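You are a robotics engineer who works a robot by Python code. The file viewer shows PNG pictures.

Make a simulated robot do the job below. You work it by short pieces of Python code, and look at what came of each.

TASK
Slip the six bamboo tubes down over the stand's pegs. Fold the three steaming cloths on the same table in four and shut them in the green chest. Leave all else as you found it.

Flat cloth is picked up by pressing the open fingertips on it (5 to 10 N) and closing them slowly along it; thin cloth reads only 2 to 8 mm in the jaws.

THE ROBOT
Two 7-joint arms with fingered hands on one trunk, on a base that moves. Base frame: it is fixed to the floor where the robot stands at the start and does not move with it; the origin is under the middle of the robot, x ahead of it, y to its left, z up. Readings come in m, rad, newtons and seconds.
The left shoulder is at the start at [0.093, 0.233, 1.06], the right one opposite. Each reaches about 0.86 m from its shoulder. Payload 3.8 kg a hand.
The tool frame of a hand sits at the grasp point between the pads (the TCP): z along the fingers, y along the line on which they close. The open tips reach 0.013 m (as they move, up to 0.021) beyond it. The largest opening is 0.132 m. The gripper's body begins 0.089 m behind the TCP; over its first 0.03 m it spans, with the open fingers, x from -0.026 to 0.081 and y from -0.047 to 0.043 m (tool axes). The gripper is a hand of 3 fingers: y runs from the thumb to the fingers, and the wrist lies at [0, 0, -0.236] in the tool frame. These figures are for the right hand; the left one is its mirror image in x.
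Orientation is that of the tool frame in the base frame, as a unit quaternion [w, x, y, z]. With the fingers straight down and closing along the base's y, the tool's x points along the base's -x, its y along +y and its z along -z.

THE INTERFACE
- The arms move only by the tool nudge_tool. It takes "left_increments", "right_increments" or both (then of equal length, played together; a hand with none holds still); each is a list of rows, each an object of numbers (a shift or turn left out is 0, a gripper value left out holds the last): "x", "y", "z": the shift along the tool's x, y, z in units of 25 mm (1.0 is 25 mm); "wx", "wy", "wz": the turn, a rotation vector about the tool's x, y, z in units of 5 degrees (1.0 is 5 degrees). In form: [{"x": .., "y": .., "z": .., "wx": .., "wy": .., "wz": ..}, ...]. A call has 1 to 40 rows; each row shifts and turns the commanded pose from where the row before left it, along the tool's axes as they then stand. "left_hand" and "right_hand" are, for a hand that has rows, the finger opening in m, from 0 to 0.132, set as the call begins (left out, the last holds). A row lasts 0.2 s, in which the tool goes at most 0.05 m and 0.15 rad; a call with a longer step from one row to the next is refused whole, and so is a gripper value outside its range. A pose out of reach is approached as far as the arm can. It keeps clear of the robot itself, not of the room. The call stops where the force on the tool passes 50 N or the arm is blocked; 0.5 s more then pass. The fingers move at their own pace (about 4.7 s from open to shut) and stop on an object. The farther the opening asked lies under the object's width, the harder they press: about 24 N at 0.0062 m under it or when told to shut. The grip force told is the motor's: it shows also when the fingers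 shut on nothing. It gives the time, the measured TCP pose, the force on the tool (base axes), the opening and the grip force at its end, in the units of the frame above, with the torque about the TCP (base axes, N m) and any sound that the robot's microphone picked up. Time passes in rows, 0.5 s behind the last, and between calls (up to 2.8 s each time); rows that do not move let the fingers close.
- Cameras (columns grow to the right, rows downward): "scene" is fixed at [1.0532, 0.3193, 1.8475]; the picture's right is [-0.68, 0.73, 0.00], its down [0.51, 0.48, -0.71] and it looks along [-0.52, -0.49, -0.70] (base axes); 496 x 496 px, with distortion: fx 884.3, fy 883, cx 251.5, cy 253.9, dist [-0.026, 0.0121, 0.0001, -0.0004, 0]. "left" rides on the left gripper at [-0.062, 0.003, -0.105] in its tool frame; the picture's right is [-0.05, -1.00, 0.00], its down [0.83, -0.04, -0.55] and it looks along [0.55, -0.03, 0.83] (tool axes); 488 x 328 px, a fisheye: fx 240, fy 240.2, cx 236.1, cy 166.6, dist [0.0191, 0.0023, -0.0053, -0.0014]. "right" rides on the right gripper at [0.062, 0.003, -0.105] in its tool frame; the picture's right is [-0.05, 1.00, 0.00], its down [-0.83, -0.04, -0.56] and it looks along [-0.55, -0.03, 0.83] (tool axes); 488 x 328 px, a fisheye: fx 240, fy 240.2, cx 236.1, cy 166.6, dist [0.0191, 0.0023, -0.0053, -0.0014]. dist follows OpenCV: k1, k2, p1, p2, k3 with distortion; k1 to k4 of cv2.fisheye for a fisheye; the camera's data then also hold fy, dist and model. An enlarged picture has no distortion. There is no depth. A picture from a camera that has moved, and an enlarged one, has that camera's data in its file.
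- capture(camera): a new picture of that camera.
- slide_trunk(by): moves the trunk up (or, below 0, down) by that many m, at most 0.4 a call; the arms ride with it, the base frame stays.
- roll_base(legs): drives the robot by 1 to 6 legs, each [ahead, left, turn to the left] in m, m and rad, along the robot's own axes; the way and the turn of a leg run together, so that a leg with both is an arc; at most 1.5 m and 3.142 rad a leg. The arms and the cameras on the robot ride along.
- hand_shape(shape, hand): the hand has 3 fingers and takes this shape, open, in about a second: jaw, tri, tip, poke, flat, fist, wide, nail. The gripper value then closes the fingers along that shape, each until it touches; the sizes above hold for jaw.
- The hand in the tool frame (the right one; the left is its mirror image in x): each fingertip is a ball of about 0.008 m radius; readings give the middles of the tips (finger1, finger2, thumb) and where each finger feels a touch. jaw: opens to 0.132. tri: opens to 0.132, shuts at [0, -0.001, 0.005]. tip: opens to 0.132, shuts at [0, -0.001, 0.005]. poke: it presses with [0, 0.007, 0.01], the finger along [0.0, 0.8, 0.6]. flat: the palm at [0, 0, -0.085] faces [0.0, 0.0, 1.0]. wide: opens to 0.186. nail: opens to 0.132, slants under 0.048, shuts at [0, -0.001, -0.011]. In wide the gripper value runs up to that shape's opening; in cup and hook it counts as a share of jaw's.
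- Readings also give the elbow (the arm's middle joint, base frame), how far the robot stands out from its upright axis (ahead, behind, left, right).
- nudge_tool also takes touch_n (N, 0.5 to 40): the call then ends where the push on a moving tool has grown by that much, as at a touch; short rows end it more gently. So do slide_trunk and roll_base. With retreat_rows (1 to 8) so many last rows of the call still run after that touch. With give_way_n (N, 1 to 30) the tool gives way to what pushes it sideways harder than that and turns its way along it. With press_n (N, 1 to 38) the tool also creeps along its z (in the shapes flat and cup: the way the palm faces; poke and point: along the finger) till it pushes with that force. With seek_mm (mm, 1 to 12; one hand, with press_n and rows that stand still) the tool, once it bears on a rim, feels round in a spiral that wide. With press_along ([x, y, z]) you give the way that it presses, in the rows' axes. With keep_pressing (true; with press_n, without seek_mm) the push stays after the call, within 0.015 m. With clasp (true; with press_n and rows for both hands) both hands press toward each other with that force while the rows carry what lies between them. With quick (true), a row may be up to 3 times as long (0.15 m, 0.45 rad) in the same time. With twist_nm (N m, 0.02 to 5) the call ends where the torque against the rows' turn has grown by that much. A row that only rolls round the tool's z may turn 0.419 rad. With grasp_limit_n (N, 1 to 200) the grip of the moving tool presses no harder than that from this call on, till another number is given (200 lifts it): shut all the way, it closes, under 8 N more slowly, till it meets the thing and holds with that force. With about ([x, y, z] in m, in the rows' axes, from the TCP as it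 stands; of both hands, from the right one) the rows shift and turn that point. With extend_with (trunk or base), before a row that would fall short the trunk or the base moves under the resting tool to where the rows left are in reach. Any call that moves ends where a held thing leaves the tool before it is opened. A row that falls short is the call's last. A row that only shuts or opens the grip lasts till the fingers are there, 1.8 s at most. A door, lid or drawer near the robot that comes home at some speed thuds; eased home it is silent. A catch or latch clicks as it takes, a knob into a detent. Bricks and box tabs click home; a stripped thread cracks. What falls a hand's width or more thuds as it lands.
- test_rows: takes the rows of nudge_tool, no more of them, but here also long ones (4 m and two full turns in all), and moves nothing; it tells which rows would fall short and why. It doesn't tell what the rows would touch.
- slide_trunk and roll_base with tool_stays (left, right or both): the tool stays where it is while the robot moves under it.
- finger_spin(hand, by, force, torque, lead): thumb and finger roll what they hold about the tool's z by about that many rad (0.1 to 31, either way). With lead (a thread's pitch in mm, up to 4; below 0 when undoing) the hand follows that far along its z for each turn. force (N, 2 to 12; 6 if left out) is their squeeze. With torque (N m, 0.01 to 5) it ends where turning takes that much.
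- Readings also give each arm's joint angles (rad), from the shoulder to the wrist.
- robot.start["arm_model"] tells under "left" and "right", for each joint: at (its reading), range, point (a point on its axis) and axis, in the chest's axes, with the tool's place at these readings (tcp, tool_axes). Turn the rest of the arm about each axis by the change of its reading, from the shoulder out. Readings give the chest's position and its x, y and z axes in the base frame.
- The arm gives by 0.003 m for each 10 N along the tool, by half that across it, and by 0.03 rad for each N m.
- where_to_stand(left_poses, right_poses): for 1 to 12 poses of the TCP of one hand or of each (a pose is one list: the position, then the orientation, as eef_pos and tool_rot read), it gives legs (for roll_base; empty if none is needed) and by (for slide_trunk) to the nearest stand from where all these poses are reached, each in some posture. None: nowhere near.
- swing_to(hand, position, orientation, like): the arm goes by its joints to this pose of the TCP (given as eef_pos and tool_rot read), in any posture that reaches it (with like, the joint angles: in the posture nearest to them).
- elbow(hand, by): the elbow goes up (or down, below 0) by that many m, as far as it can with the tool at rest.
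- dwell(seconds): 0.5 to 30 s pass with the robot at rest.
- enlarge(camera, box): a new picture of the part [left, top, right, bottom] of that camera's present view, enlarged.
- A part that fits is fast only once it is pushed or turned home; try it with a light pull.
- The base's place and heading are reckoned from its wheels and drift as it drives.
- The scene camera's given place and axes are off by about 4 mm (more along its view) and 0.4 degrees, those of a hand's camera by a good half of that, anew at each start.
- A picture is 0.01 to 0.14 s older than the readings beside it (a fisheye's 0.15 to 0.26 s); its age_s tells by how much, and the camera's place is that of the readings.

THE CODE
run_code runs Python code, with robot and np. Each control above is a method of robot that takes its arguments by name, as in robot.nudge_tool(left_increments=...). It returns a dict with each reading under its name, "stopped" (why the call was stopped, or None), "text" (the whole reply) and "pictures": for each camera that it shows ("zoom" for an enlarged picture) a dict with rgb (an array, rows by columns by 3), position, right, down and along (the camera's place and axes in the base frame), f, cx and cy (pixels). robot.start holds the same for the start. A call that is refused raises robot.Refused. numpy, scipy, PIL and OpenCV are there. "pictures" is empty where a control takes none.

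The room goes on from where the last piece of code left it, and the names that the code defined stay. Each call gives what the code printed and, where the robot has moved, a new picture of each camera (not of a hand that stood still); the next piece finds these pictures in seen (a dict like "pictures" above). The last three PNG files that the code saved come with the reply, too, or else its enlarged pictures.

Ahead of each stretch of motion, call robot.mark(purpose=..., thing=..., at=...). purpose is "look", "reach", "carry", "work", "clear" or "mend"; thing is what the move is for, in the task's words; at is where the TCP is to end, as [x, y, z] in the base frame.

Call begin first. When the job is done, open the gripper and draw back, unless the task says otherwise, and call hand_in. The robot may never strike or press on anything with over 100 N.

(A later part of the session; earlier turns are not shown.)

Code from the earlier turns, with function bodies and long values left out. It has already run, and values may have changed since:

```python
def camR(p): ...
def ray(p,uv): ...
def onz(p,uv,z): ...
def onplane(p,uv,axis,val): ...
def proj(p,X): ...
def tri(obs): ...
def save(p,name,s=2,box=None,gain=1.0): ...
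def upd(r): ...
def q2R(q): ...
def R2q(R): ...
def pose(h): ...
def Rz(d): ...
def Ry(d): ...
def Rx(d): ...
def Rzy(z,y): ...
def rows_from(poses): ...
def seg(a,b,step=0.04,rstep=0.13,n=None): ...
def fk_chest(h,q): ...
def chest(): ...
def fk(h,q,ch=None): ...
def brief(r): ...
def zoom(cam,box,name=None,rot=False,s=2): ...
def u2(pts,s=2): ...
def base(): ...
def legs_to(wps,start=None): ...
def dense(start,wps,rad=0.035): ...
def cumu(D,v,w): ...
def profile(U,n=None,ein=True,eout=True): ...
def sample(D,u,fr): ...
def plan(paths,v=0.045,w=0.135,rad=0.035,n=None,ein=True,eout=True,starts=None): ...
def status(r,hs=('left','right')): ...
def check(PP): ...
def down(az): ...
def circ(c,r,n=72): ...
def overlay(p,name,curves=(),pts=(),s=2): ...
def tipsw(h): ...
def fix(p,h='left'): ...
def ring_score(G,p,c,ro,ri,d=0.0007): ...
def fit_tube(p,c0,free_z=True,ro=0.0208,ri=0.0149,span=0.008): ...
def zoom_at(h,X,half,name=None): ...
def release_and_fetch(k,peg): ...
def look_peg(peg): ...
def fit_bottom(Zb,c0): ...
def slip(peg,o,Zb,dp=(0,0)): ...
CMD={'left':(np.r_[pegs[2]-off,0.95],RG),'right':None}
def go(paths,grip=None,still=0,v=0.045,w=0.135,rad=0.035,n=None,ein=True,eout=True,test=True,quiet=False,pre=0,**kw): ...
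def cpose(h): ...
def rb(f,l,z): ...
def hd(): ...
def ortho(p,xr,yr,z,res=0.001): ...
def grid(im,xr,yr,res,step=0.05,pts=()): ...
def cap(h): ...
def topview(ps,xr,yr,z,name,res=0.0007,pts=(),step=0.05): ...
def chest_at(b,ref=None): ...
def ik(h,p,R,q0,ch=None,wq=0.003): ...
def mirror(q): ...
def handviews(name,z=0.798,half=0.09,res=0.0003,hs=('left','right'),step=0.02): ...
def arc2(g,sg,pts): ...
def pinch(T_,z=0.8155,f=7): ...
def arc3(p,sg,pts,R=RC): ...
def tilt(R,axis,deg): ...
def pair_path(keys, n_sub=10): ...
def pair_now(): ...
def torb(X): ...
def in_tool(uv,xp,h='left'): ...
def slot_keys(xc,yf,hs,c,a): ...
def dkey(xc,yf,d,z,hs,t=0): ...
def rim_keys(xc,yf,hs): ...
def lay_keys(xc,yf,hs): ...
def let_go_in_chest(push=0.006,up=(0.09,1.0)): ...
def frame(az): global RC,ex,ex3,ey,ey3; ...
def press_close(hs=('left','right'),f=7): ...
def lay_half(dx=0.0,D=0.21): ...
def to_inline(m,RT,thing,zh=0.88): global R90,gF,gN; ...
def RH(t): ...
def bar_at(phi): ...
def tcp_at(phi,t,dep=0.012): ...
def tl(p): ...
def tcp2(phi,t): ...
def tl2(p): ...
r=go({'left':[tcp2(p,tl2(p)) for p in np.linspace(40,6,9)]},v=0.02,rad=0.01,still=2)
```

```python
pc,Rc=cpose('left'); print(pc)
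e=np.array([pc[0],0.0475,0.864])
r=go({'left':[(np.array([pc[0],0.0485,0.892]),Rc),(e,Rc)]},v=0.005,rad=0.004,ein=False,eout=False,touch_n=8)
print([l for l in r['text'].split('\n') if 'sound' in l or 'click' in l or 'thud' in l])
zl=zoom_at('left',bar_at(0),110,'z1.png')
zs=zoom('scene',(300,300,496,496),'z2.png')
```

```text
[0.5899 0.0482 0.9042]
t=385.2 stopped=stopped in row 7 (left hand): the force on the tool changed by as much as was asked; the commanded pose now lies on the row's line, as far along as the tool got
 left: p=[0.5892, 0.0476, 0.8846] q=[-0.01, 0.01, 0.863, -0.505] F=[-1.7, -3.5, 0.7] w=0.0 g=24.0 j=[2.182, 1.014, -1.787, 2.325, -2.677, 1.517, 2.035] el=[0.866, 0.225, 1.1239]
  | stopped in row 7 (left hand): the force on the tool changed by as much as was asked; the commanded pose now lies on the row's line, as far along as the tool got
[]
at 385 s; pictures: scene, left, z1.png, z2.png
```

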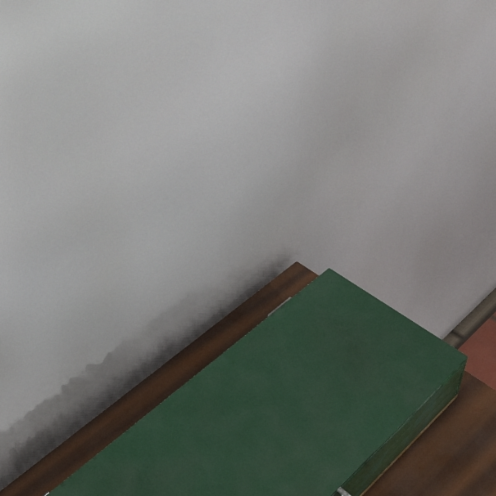

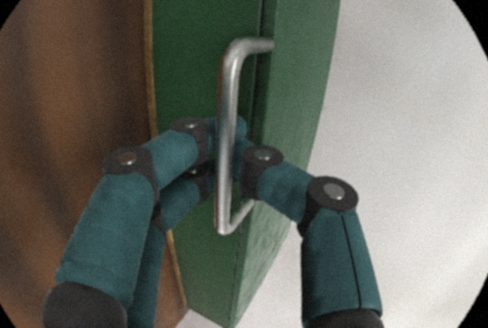

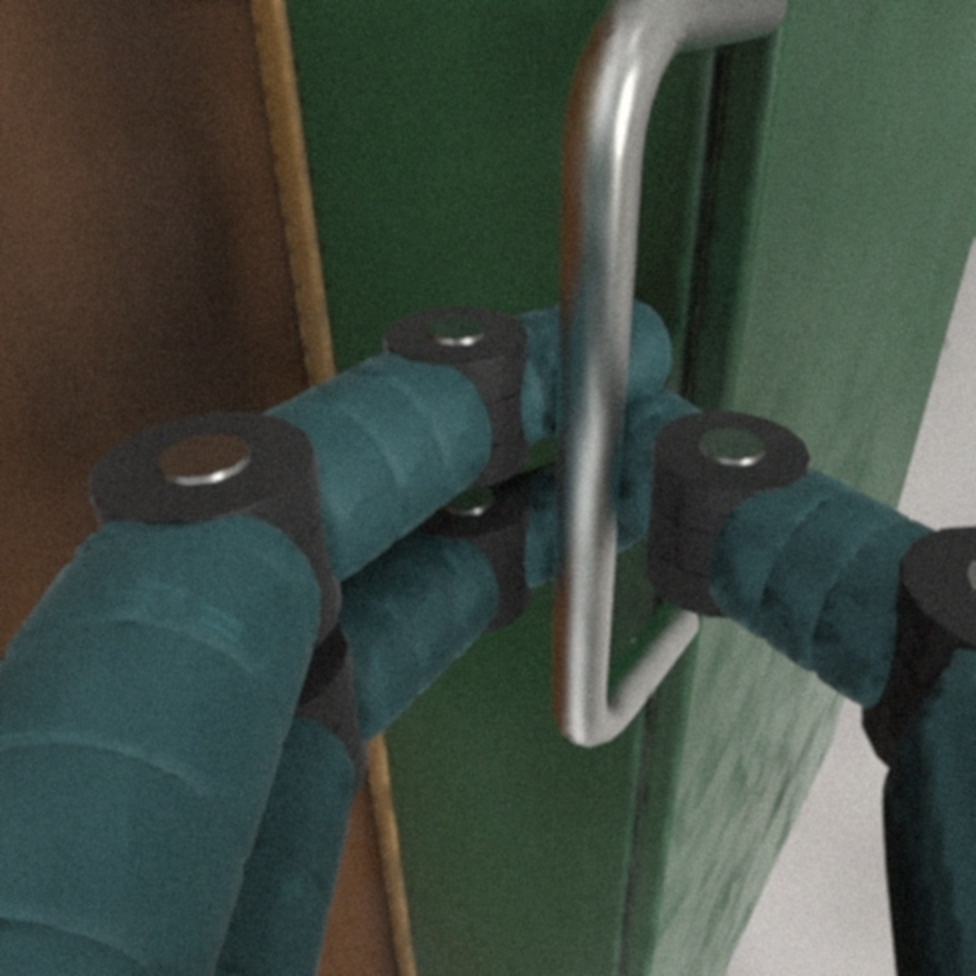

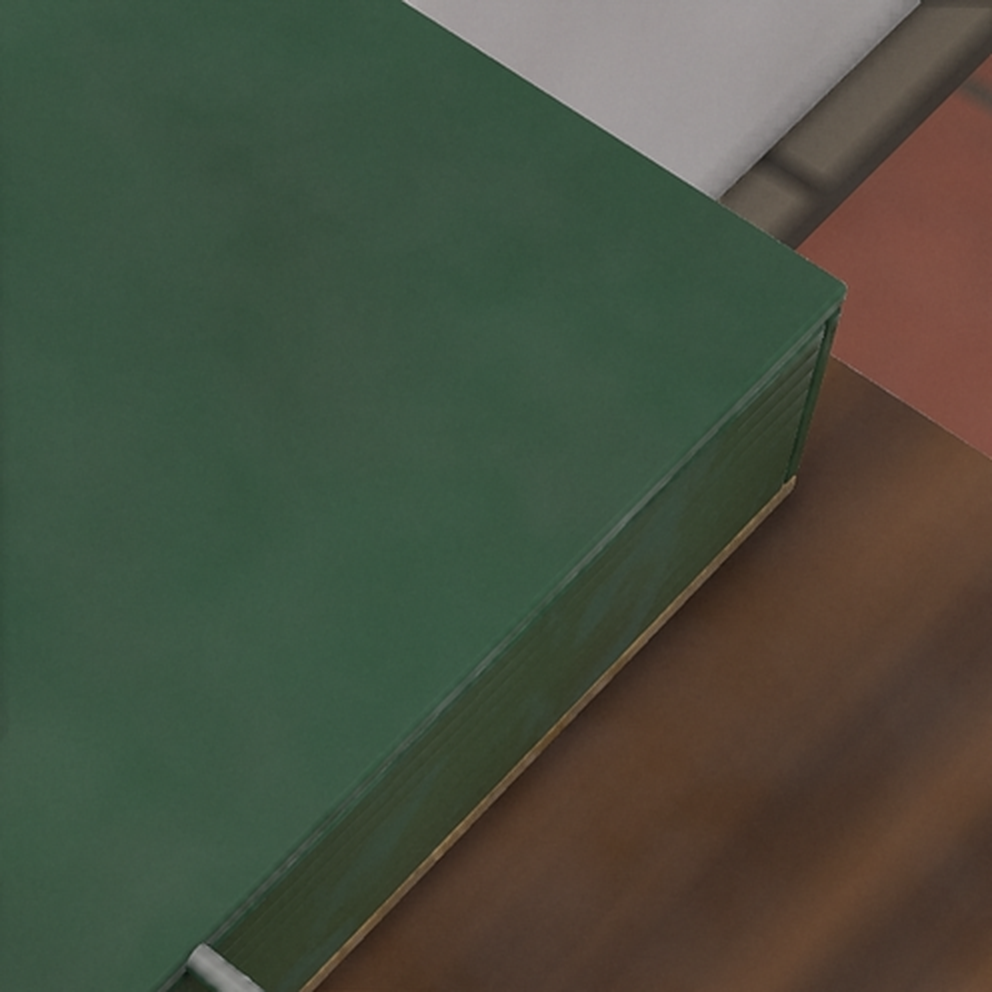

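```python
zl=zoom('left',(225,0,305,80),'z1.png')
zl2=zoom('left',(200,250,278,328),'z2.png')
zr=zoom('right',(40,90,180,230),'z3.png')
```

```text
at 385 s; pictures: z1.png, z2.png, z3.png
```

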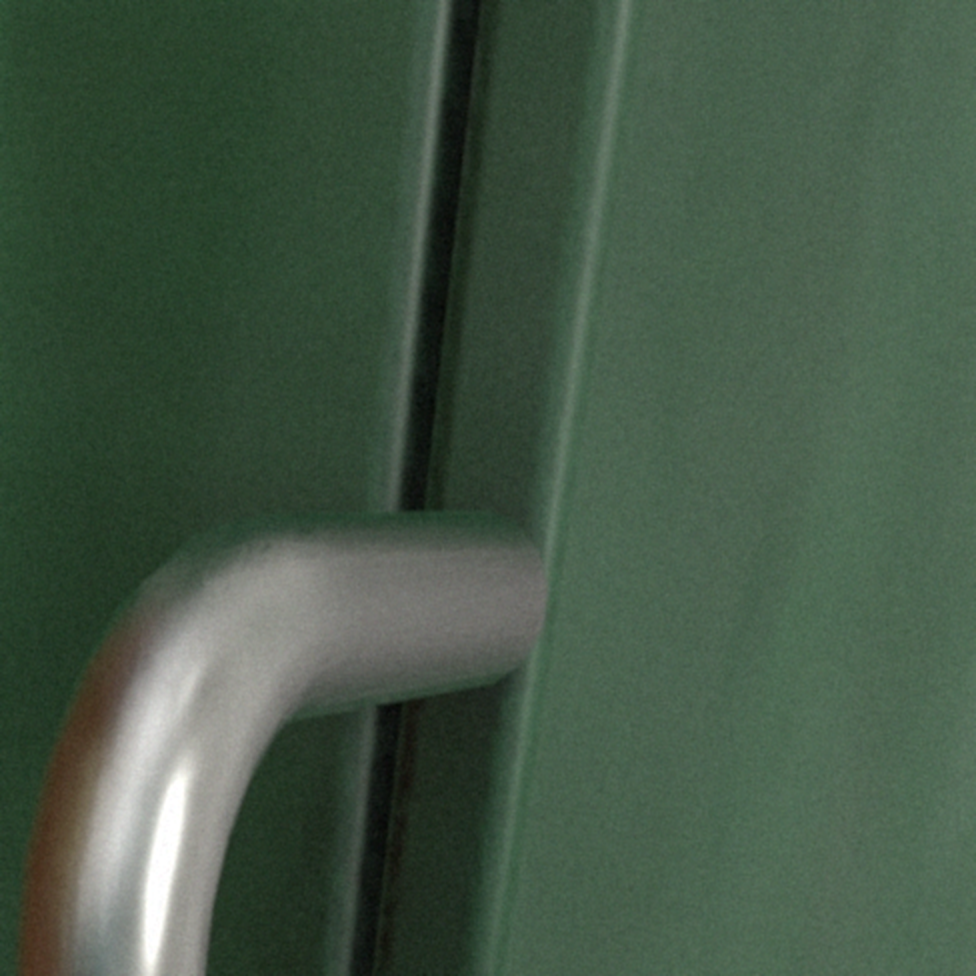

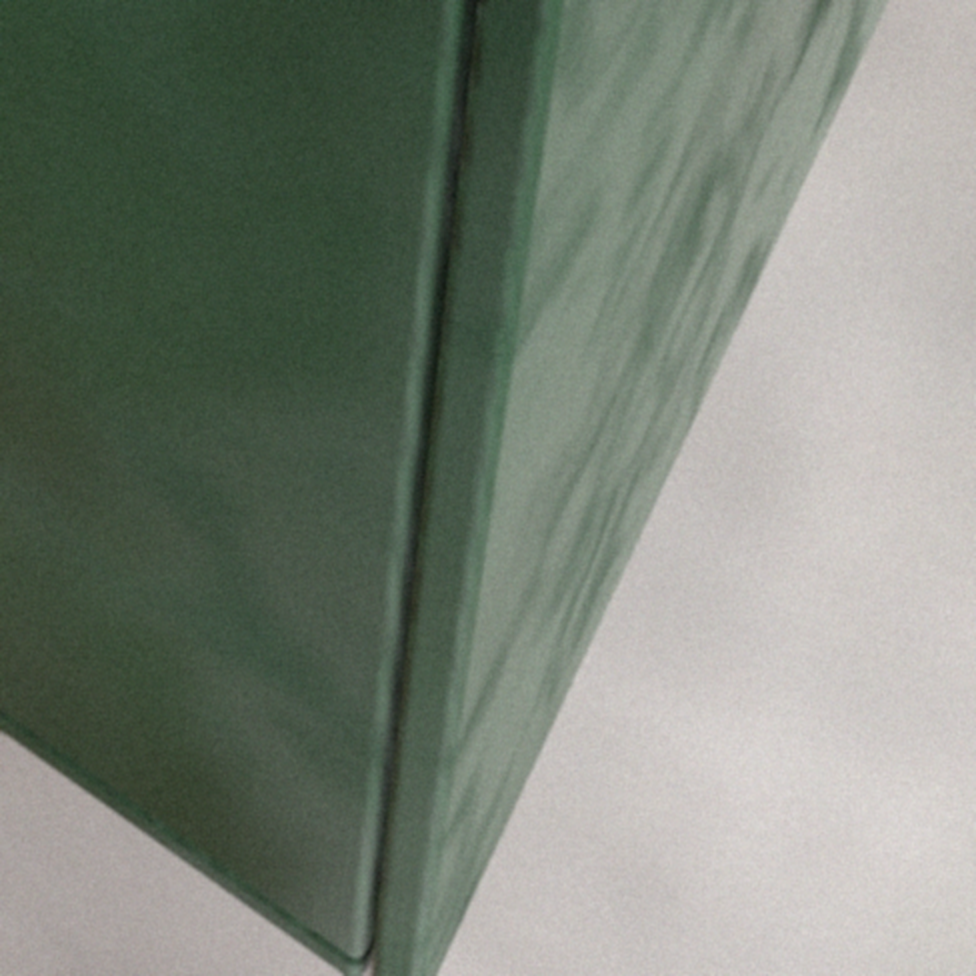

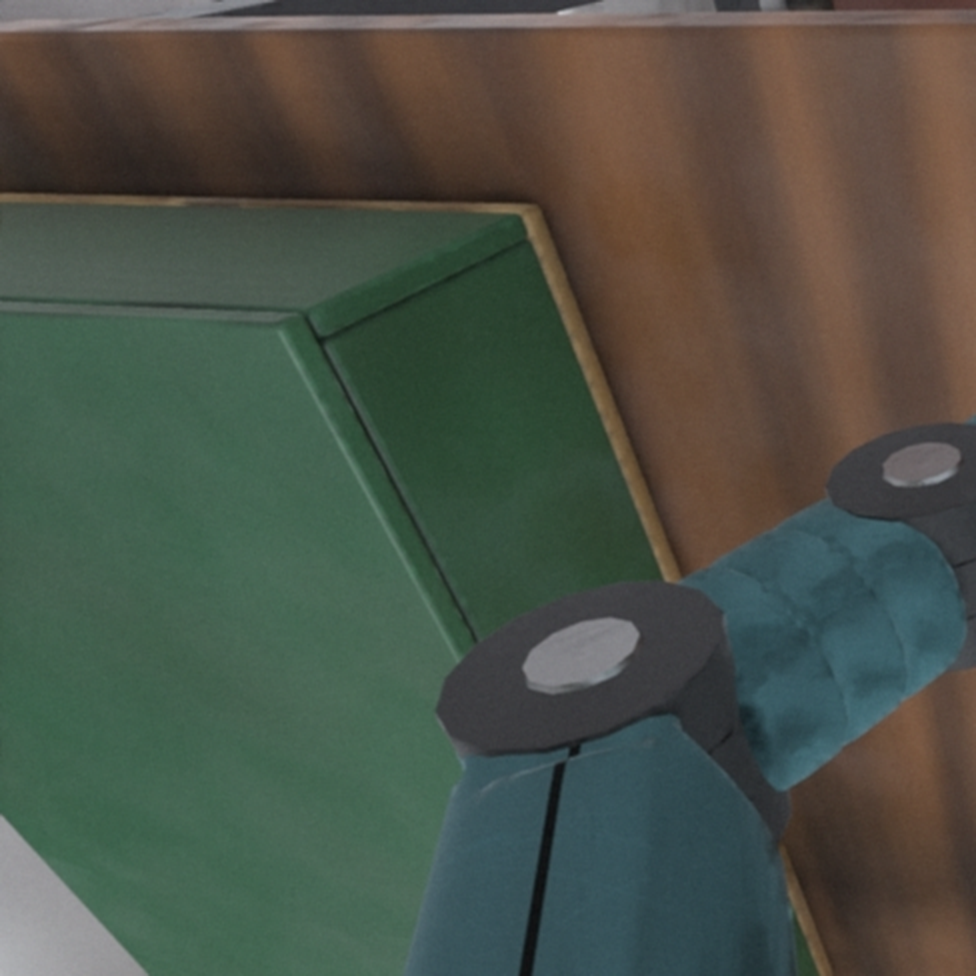

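```python
pc,Rc=pose('left')
r=go({'left':[(pc+np.array([0,0.001,-0.012]),Rc)]},n=4,ein=False,eout=False,touch_n=8)
print([l for l in r['text'].split('\n') if 'sound' in l or 'click' in l or 'thud' in l])
zl=zoom('left',(225,0,305,80),'z1.png')
```

```text
t=386.5 stopped=stopped in row 4 (left hand): the force on the tool changed by as much as was asked; the commanded pose now lies on the row's line, as far along as the tool got
 left: p=[0.5892, 0.0471, 0.8841] q=[-0.011, 0.009, 0.862, -0.506] F=[-1.5, -3.6, 0.7] w=0.0 g=24.5 j=[2.171, 1.014, -1.78, 2.323, -2.683, 1.522, 2.033] el=[0.8671, 0.224, 1.122]
  | stopped in row 4 (left hand): the force on the tool changed by as much as was asked; the commanded pose now lies on the row's line, as far along as the tool got
[]
at 387 s; pictures: scene, z1.png
```

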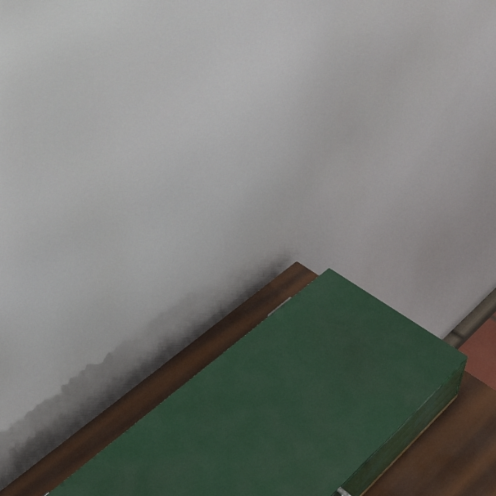

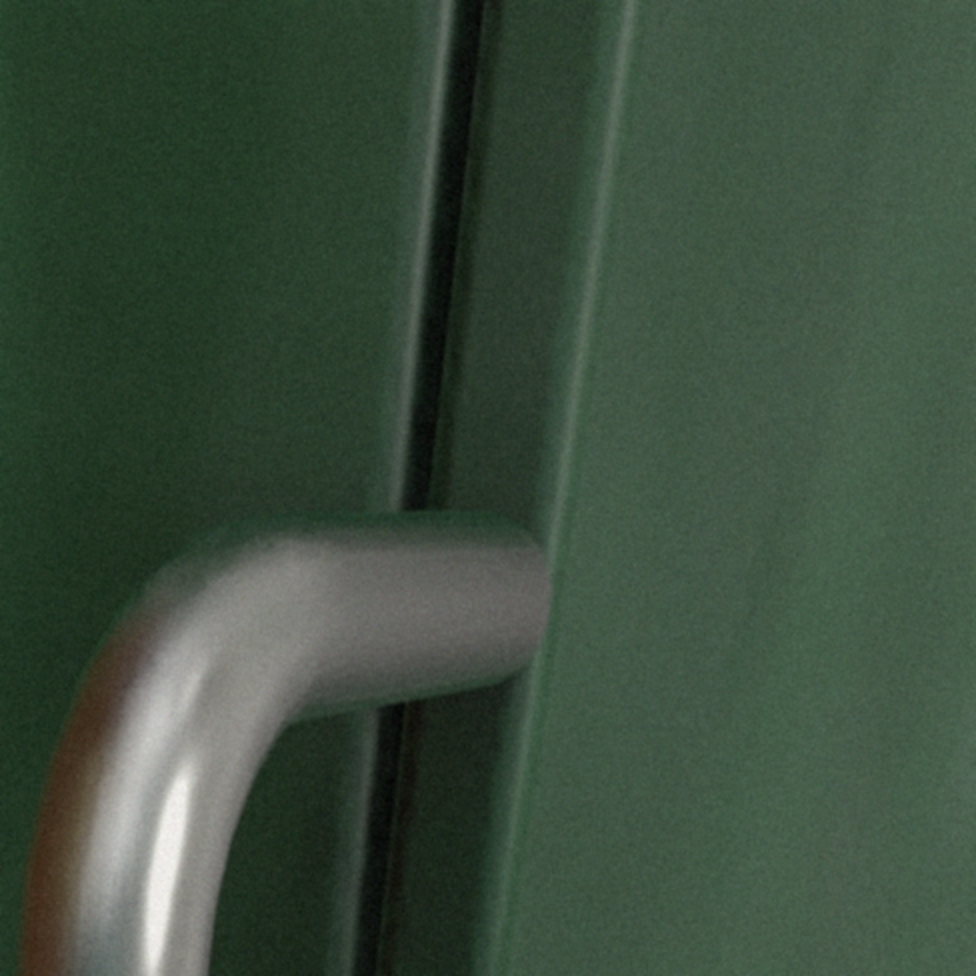

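```python
pc,Rc=pose('left')
back=[(pc-0.05*Rc[:,2],Rc),(np.array([0.64,0.17,0.96]),RH(-35)),(np.array([0.72,0.27,1.0]),RH(-12))]
PP=plan({'left':back},0.03,0.135,0.02,None,True,True,starts={'left':cpose('left')}); t=check(PP); print(t[:300])
if 'every row is in reach' in t:
    robot.mark(purpose='clear',thing='lid handle of the green chest',at=[0.72,0.27,1.0])
    r=go({'left':back},grip={'left':0.032},pre=5,v=0.03,rad=0.02,still=1)
    print([l for l in r['text'].split('\n') if 'sound' in l or 'click' in l or 'thud' in l])
```

```text
left hand would fall short: row 5, 6, 7, 8, 9, 10, 11, 12 (row 5: joint 1, 4 at its end (1 is at the shoulder); short by 0.031 m and 0.122 rad; another posture of the arm reaches the last pose; with extend_with the robot looks for a place from which the rows are in reach)
left fingertips at the last
at 387 s; pictures: scene
```

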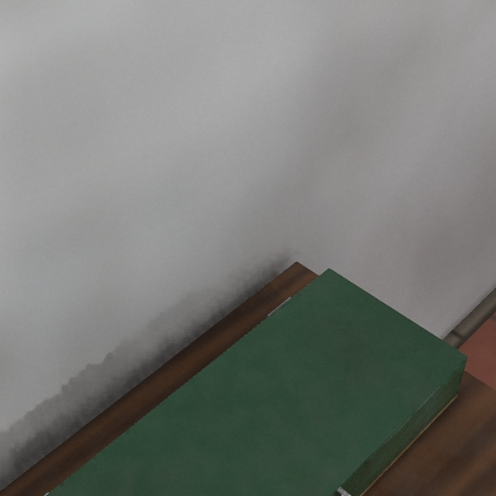

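```python
cands={'a':[(pc-0.035*Rc[:,2],Rc),(np.array([0.59,0.11,0.95]),RH(-35)),(np.array([0.60,0.19,1.02]),RH(-15))],
'b':[(pc-0.035*Rc[:,2],Rc),(np.array([0.59,0.10,0.96]),RH(-35)),(np.array([0.60,0.17,1.04]),RH(-22))]}
for k,b_ in cands.items():
    PP=plan({'left':b_},0.03,0.135,0.015,None,True,True,starts={'left':cpose('left')}); print(k,check(PP)[:250])
```

```text
a every row is in reach
left fingertips at the last pose, as now bent (base frame): [[0.612, 0.191, 1.016], [0.588, 0.192, 1.016], [0.599, 0.19, 1.018]]
b every row is in reach
left fingertips at the last pose, as now bent (base frame): [[0.611, 0.17, 1.036], [0.587, 0.171, 1.036], [0.599, 0.17, 1.038]]
at 387 s; pictures: scene
```

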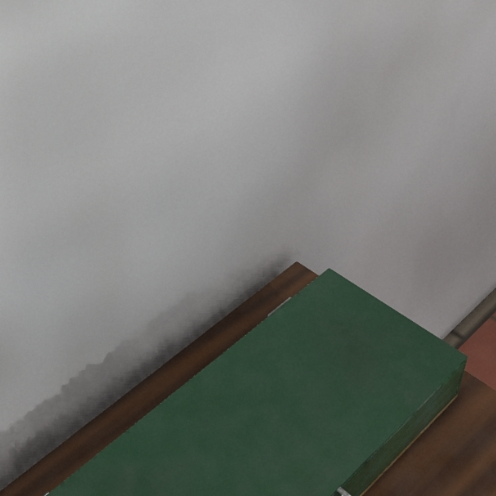

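```python
robot.mark(purpose='clear',thing='lid handle of the green chest',at=[0.60,0.19,1.02])
r=go({'left':cands['a']},grip={'left':0.032},pre=6,v=0.028,rad=0.012,still=1)
print([l for l in r['text'].split('\n') if 'sound' in l or 'click' in l or 'thud' in l])
z1=zoom('left',(240,0,488,328),'z1.png')
z2=zoom('right',(20,60,240,310),'z2.png')
z3=zoom('scene',(260,240,496,496),'z3.png')
```

```text
t=392.4 stopped=None
 left: p=[0.5991, 0.1928, 1.0197] q=[0.001, 0.019, 0.992, -0.128] F=[0.2, 0.3, 0.5] w=0.0338 g=0.0 j=[2.553, 1.197, -1.395, 2.15, -1.222, 1.573, 1.499] el=[0.8969, 0.2861, 1.228]
[]
at 392 s; pictures: scene, left, z1.png, z2.png, z3.png
```

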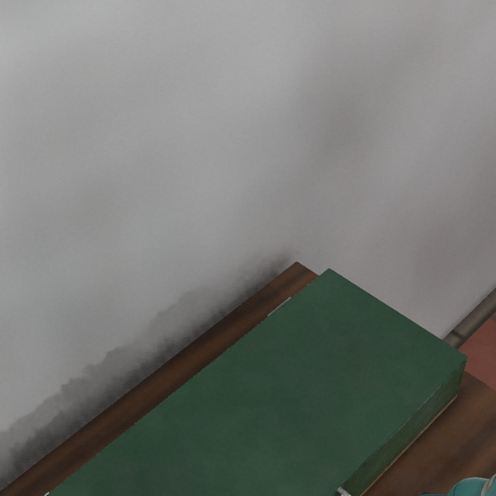

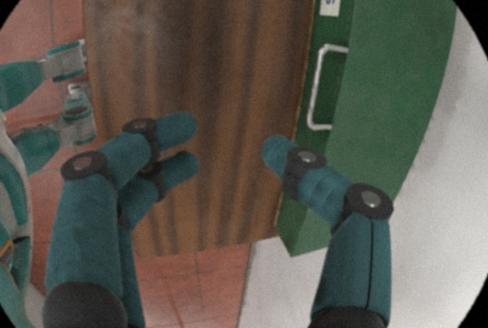

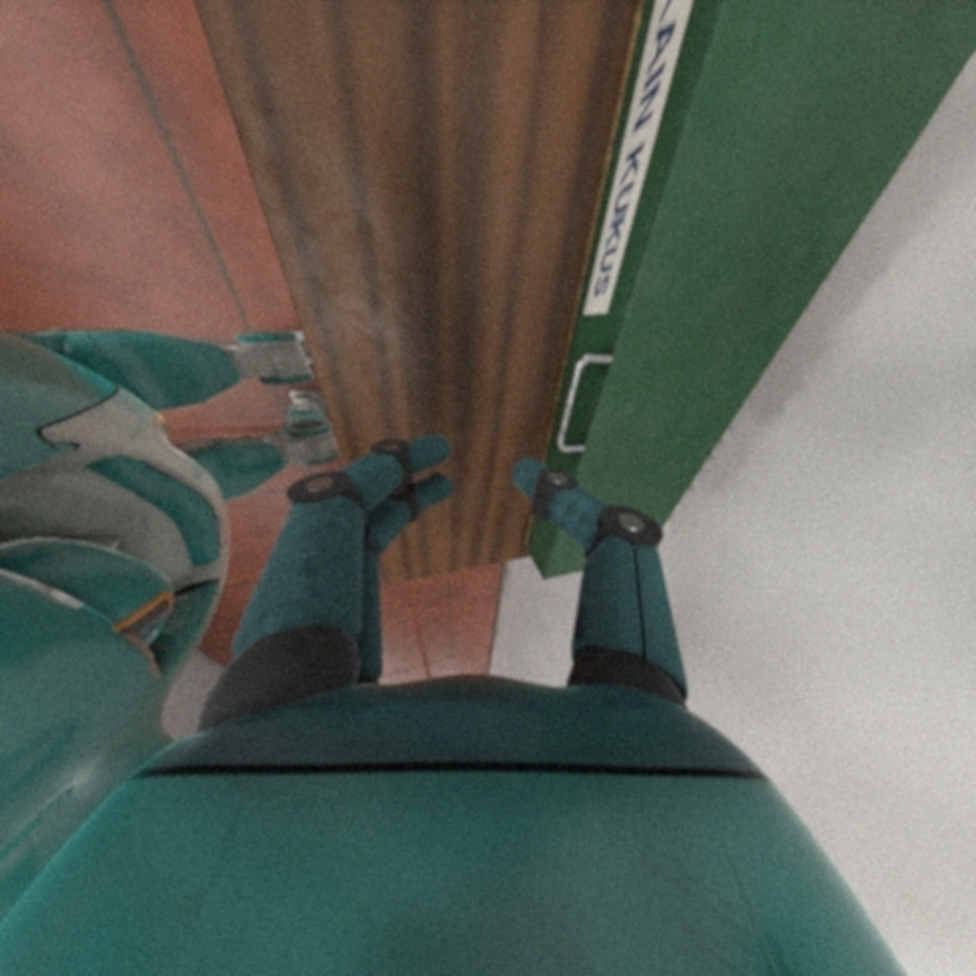

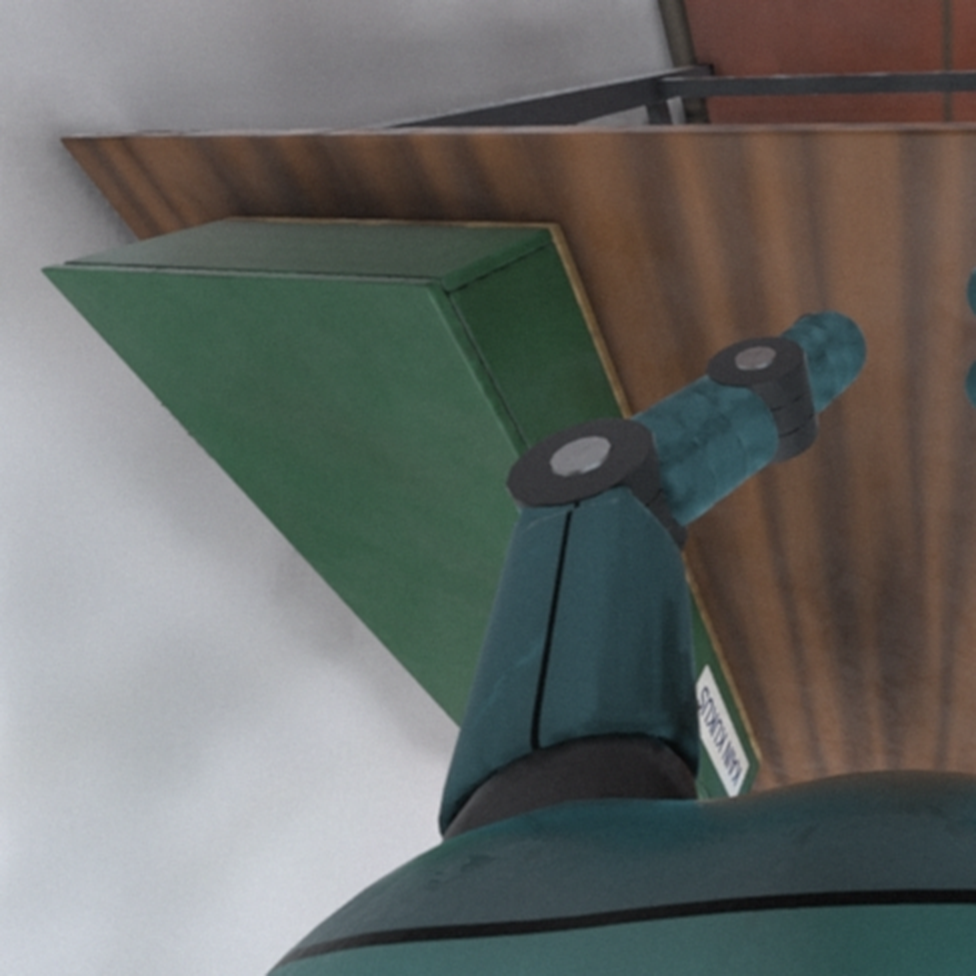

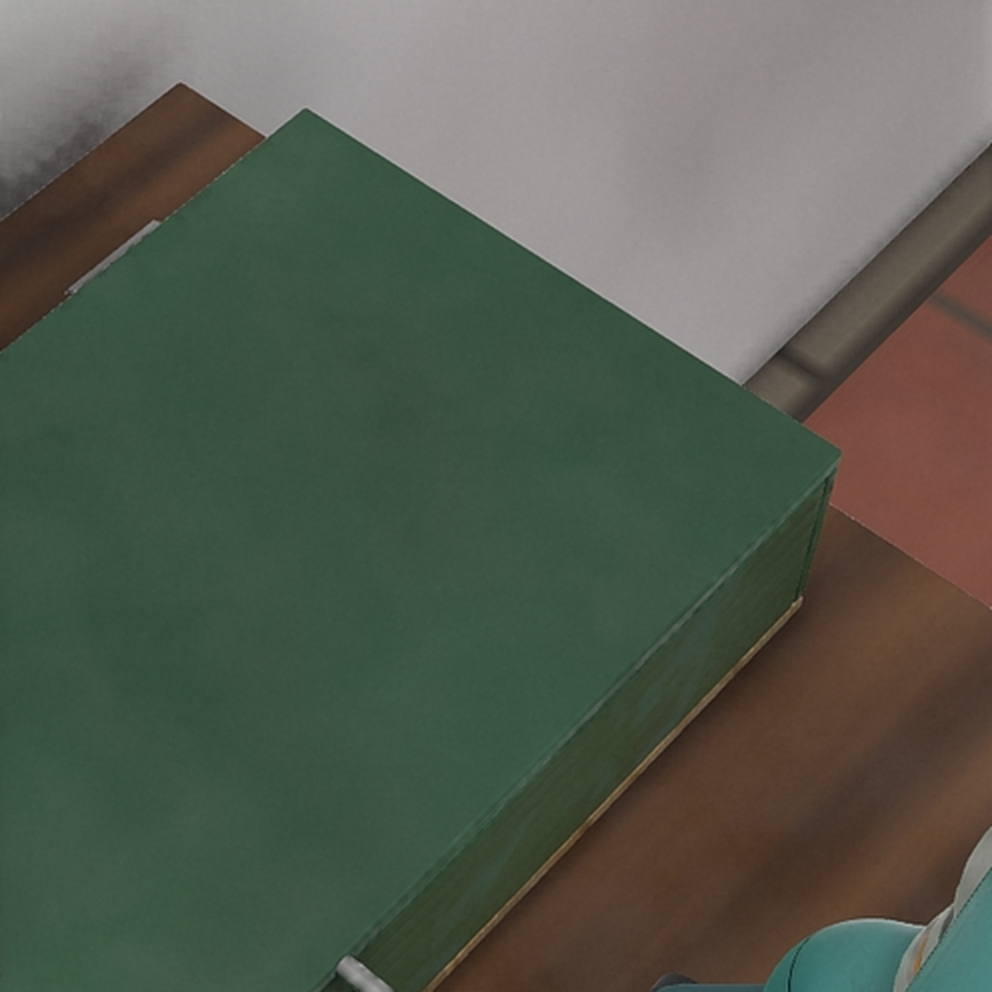

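Request:
hand_in()

```text
Handed in.
```

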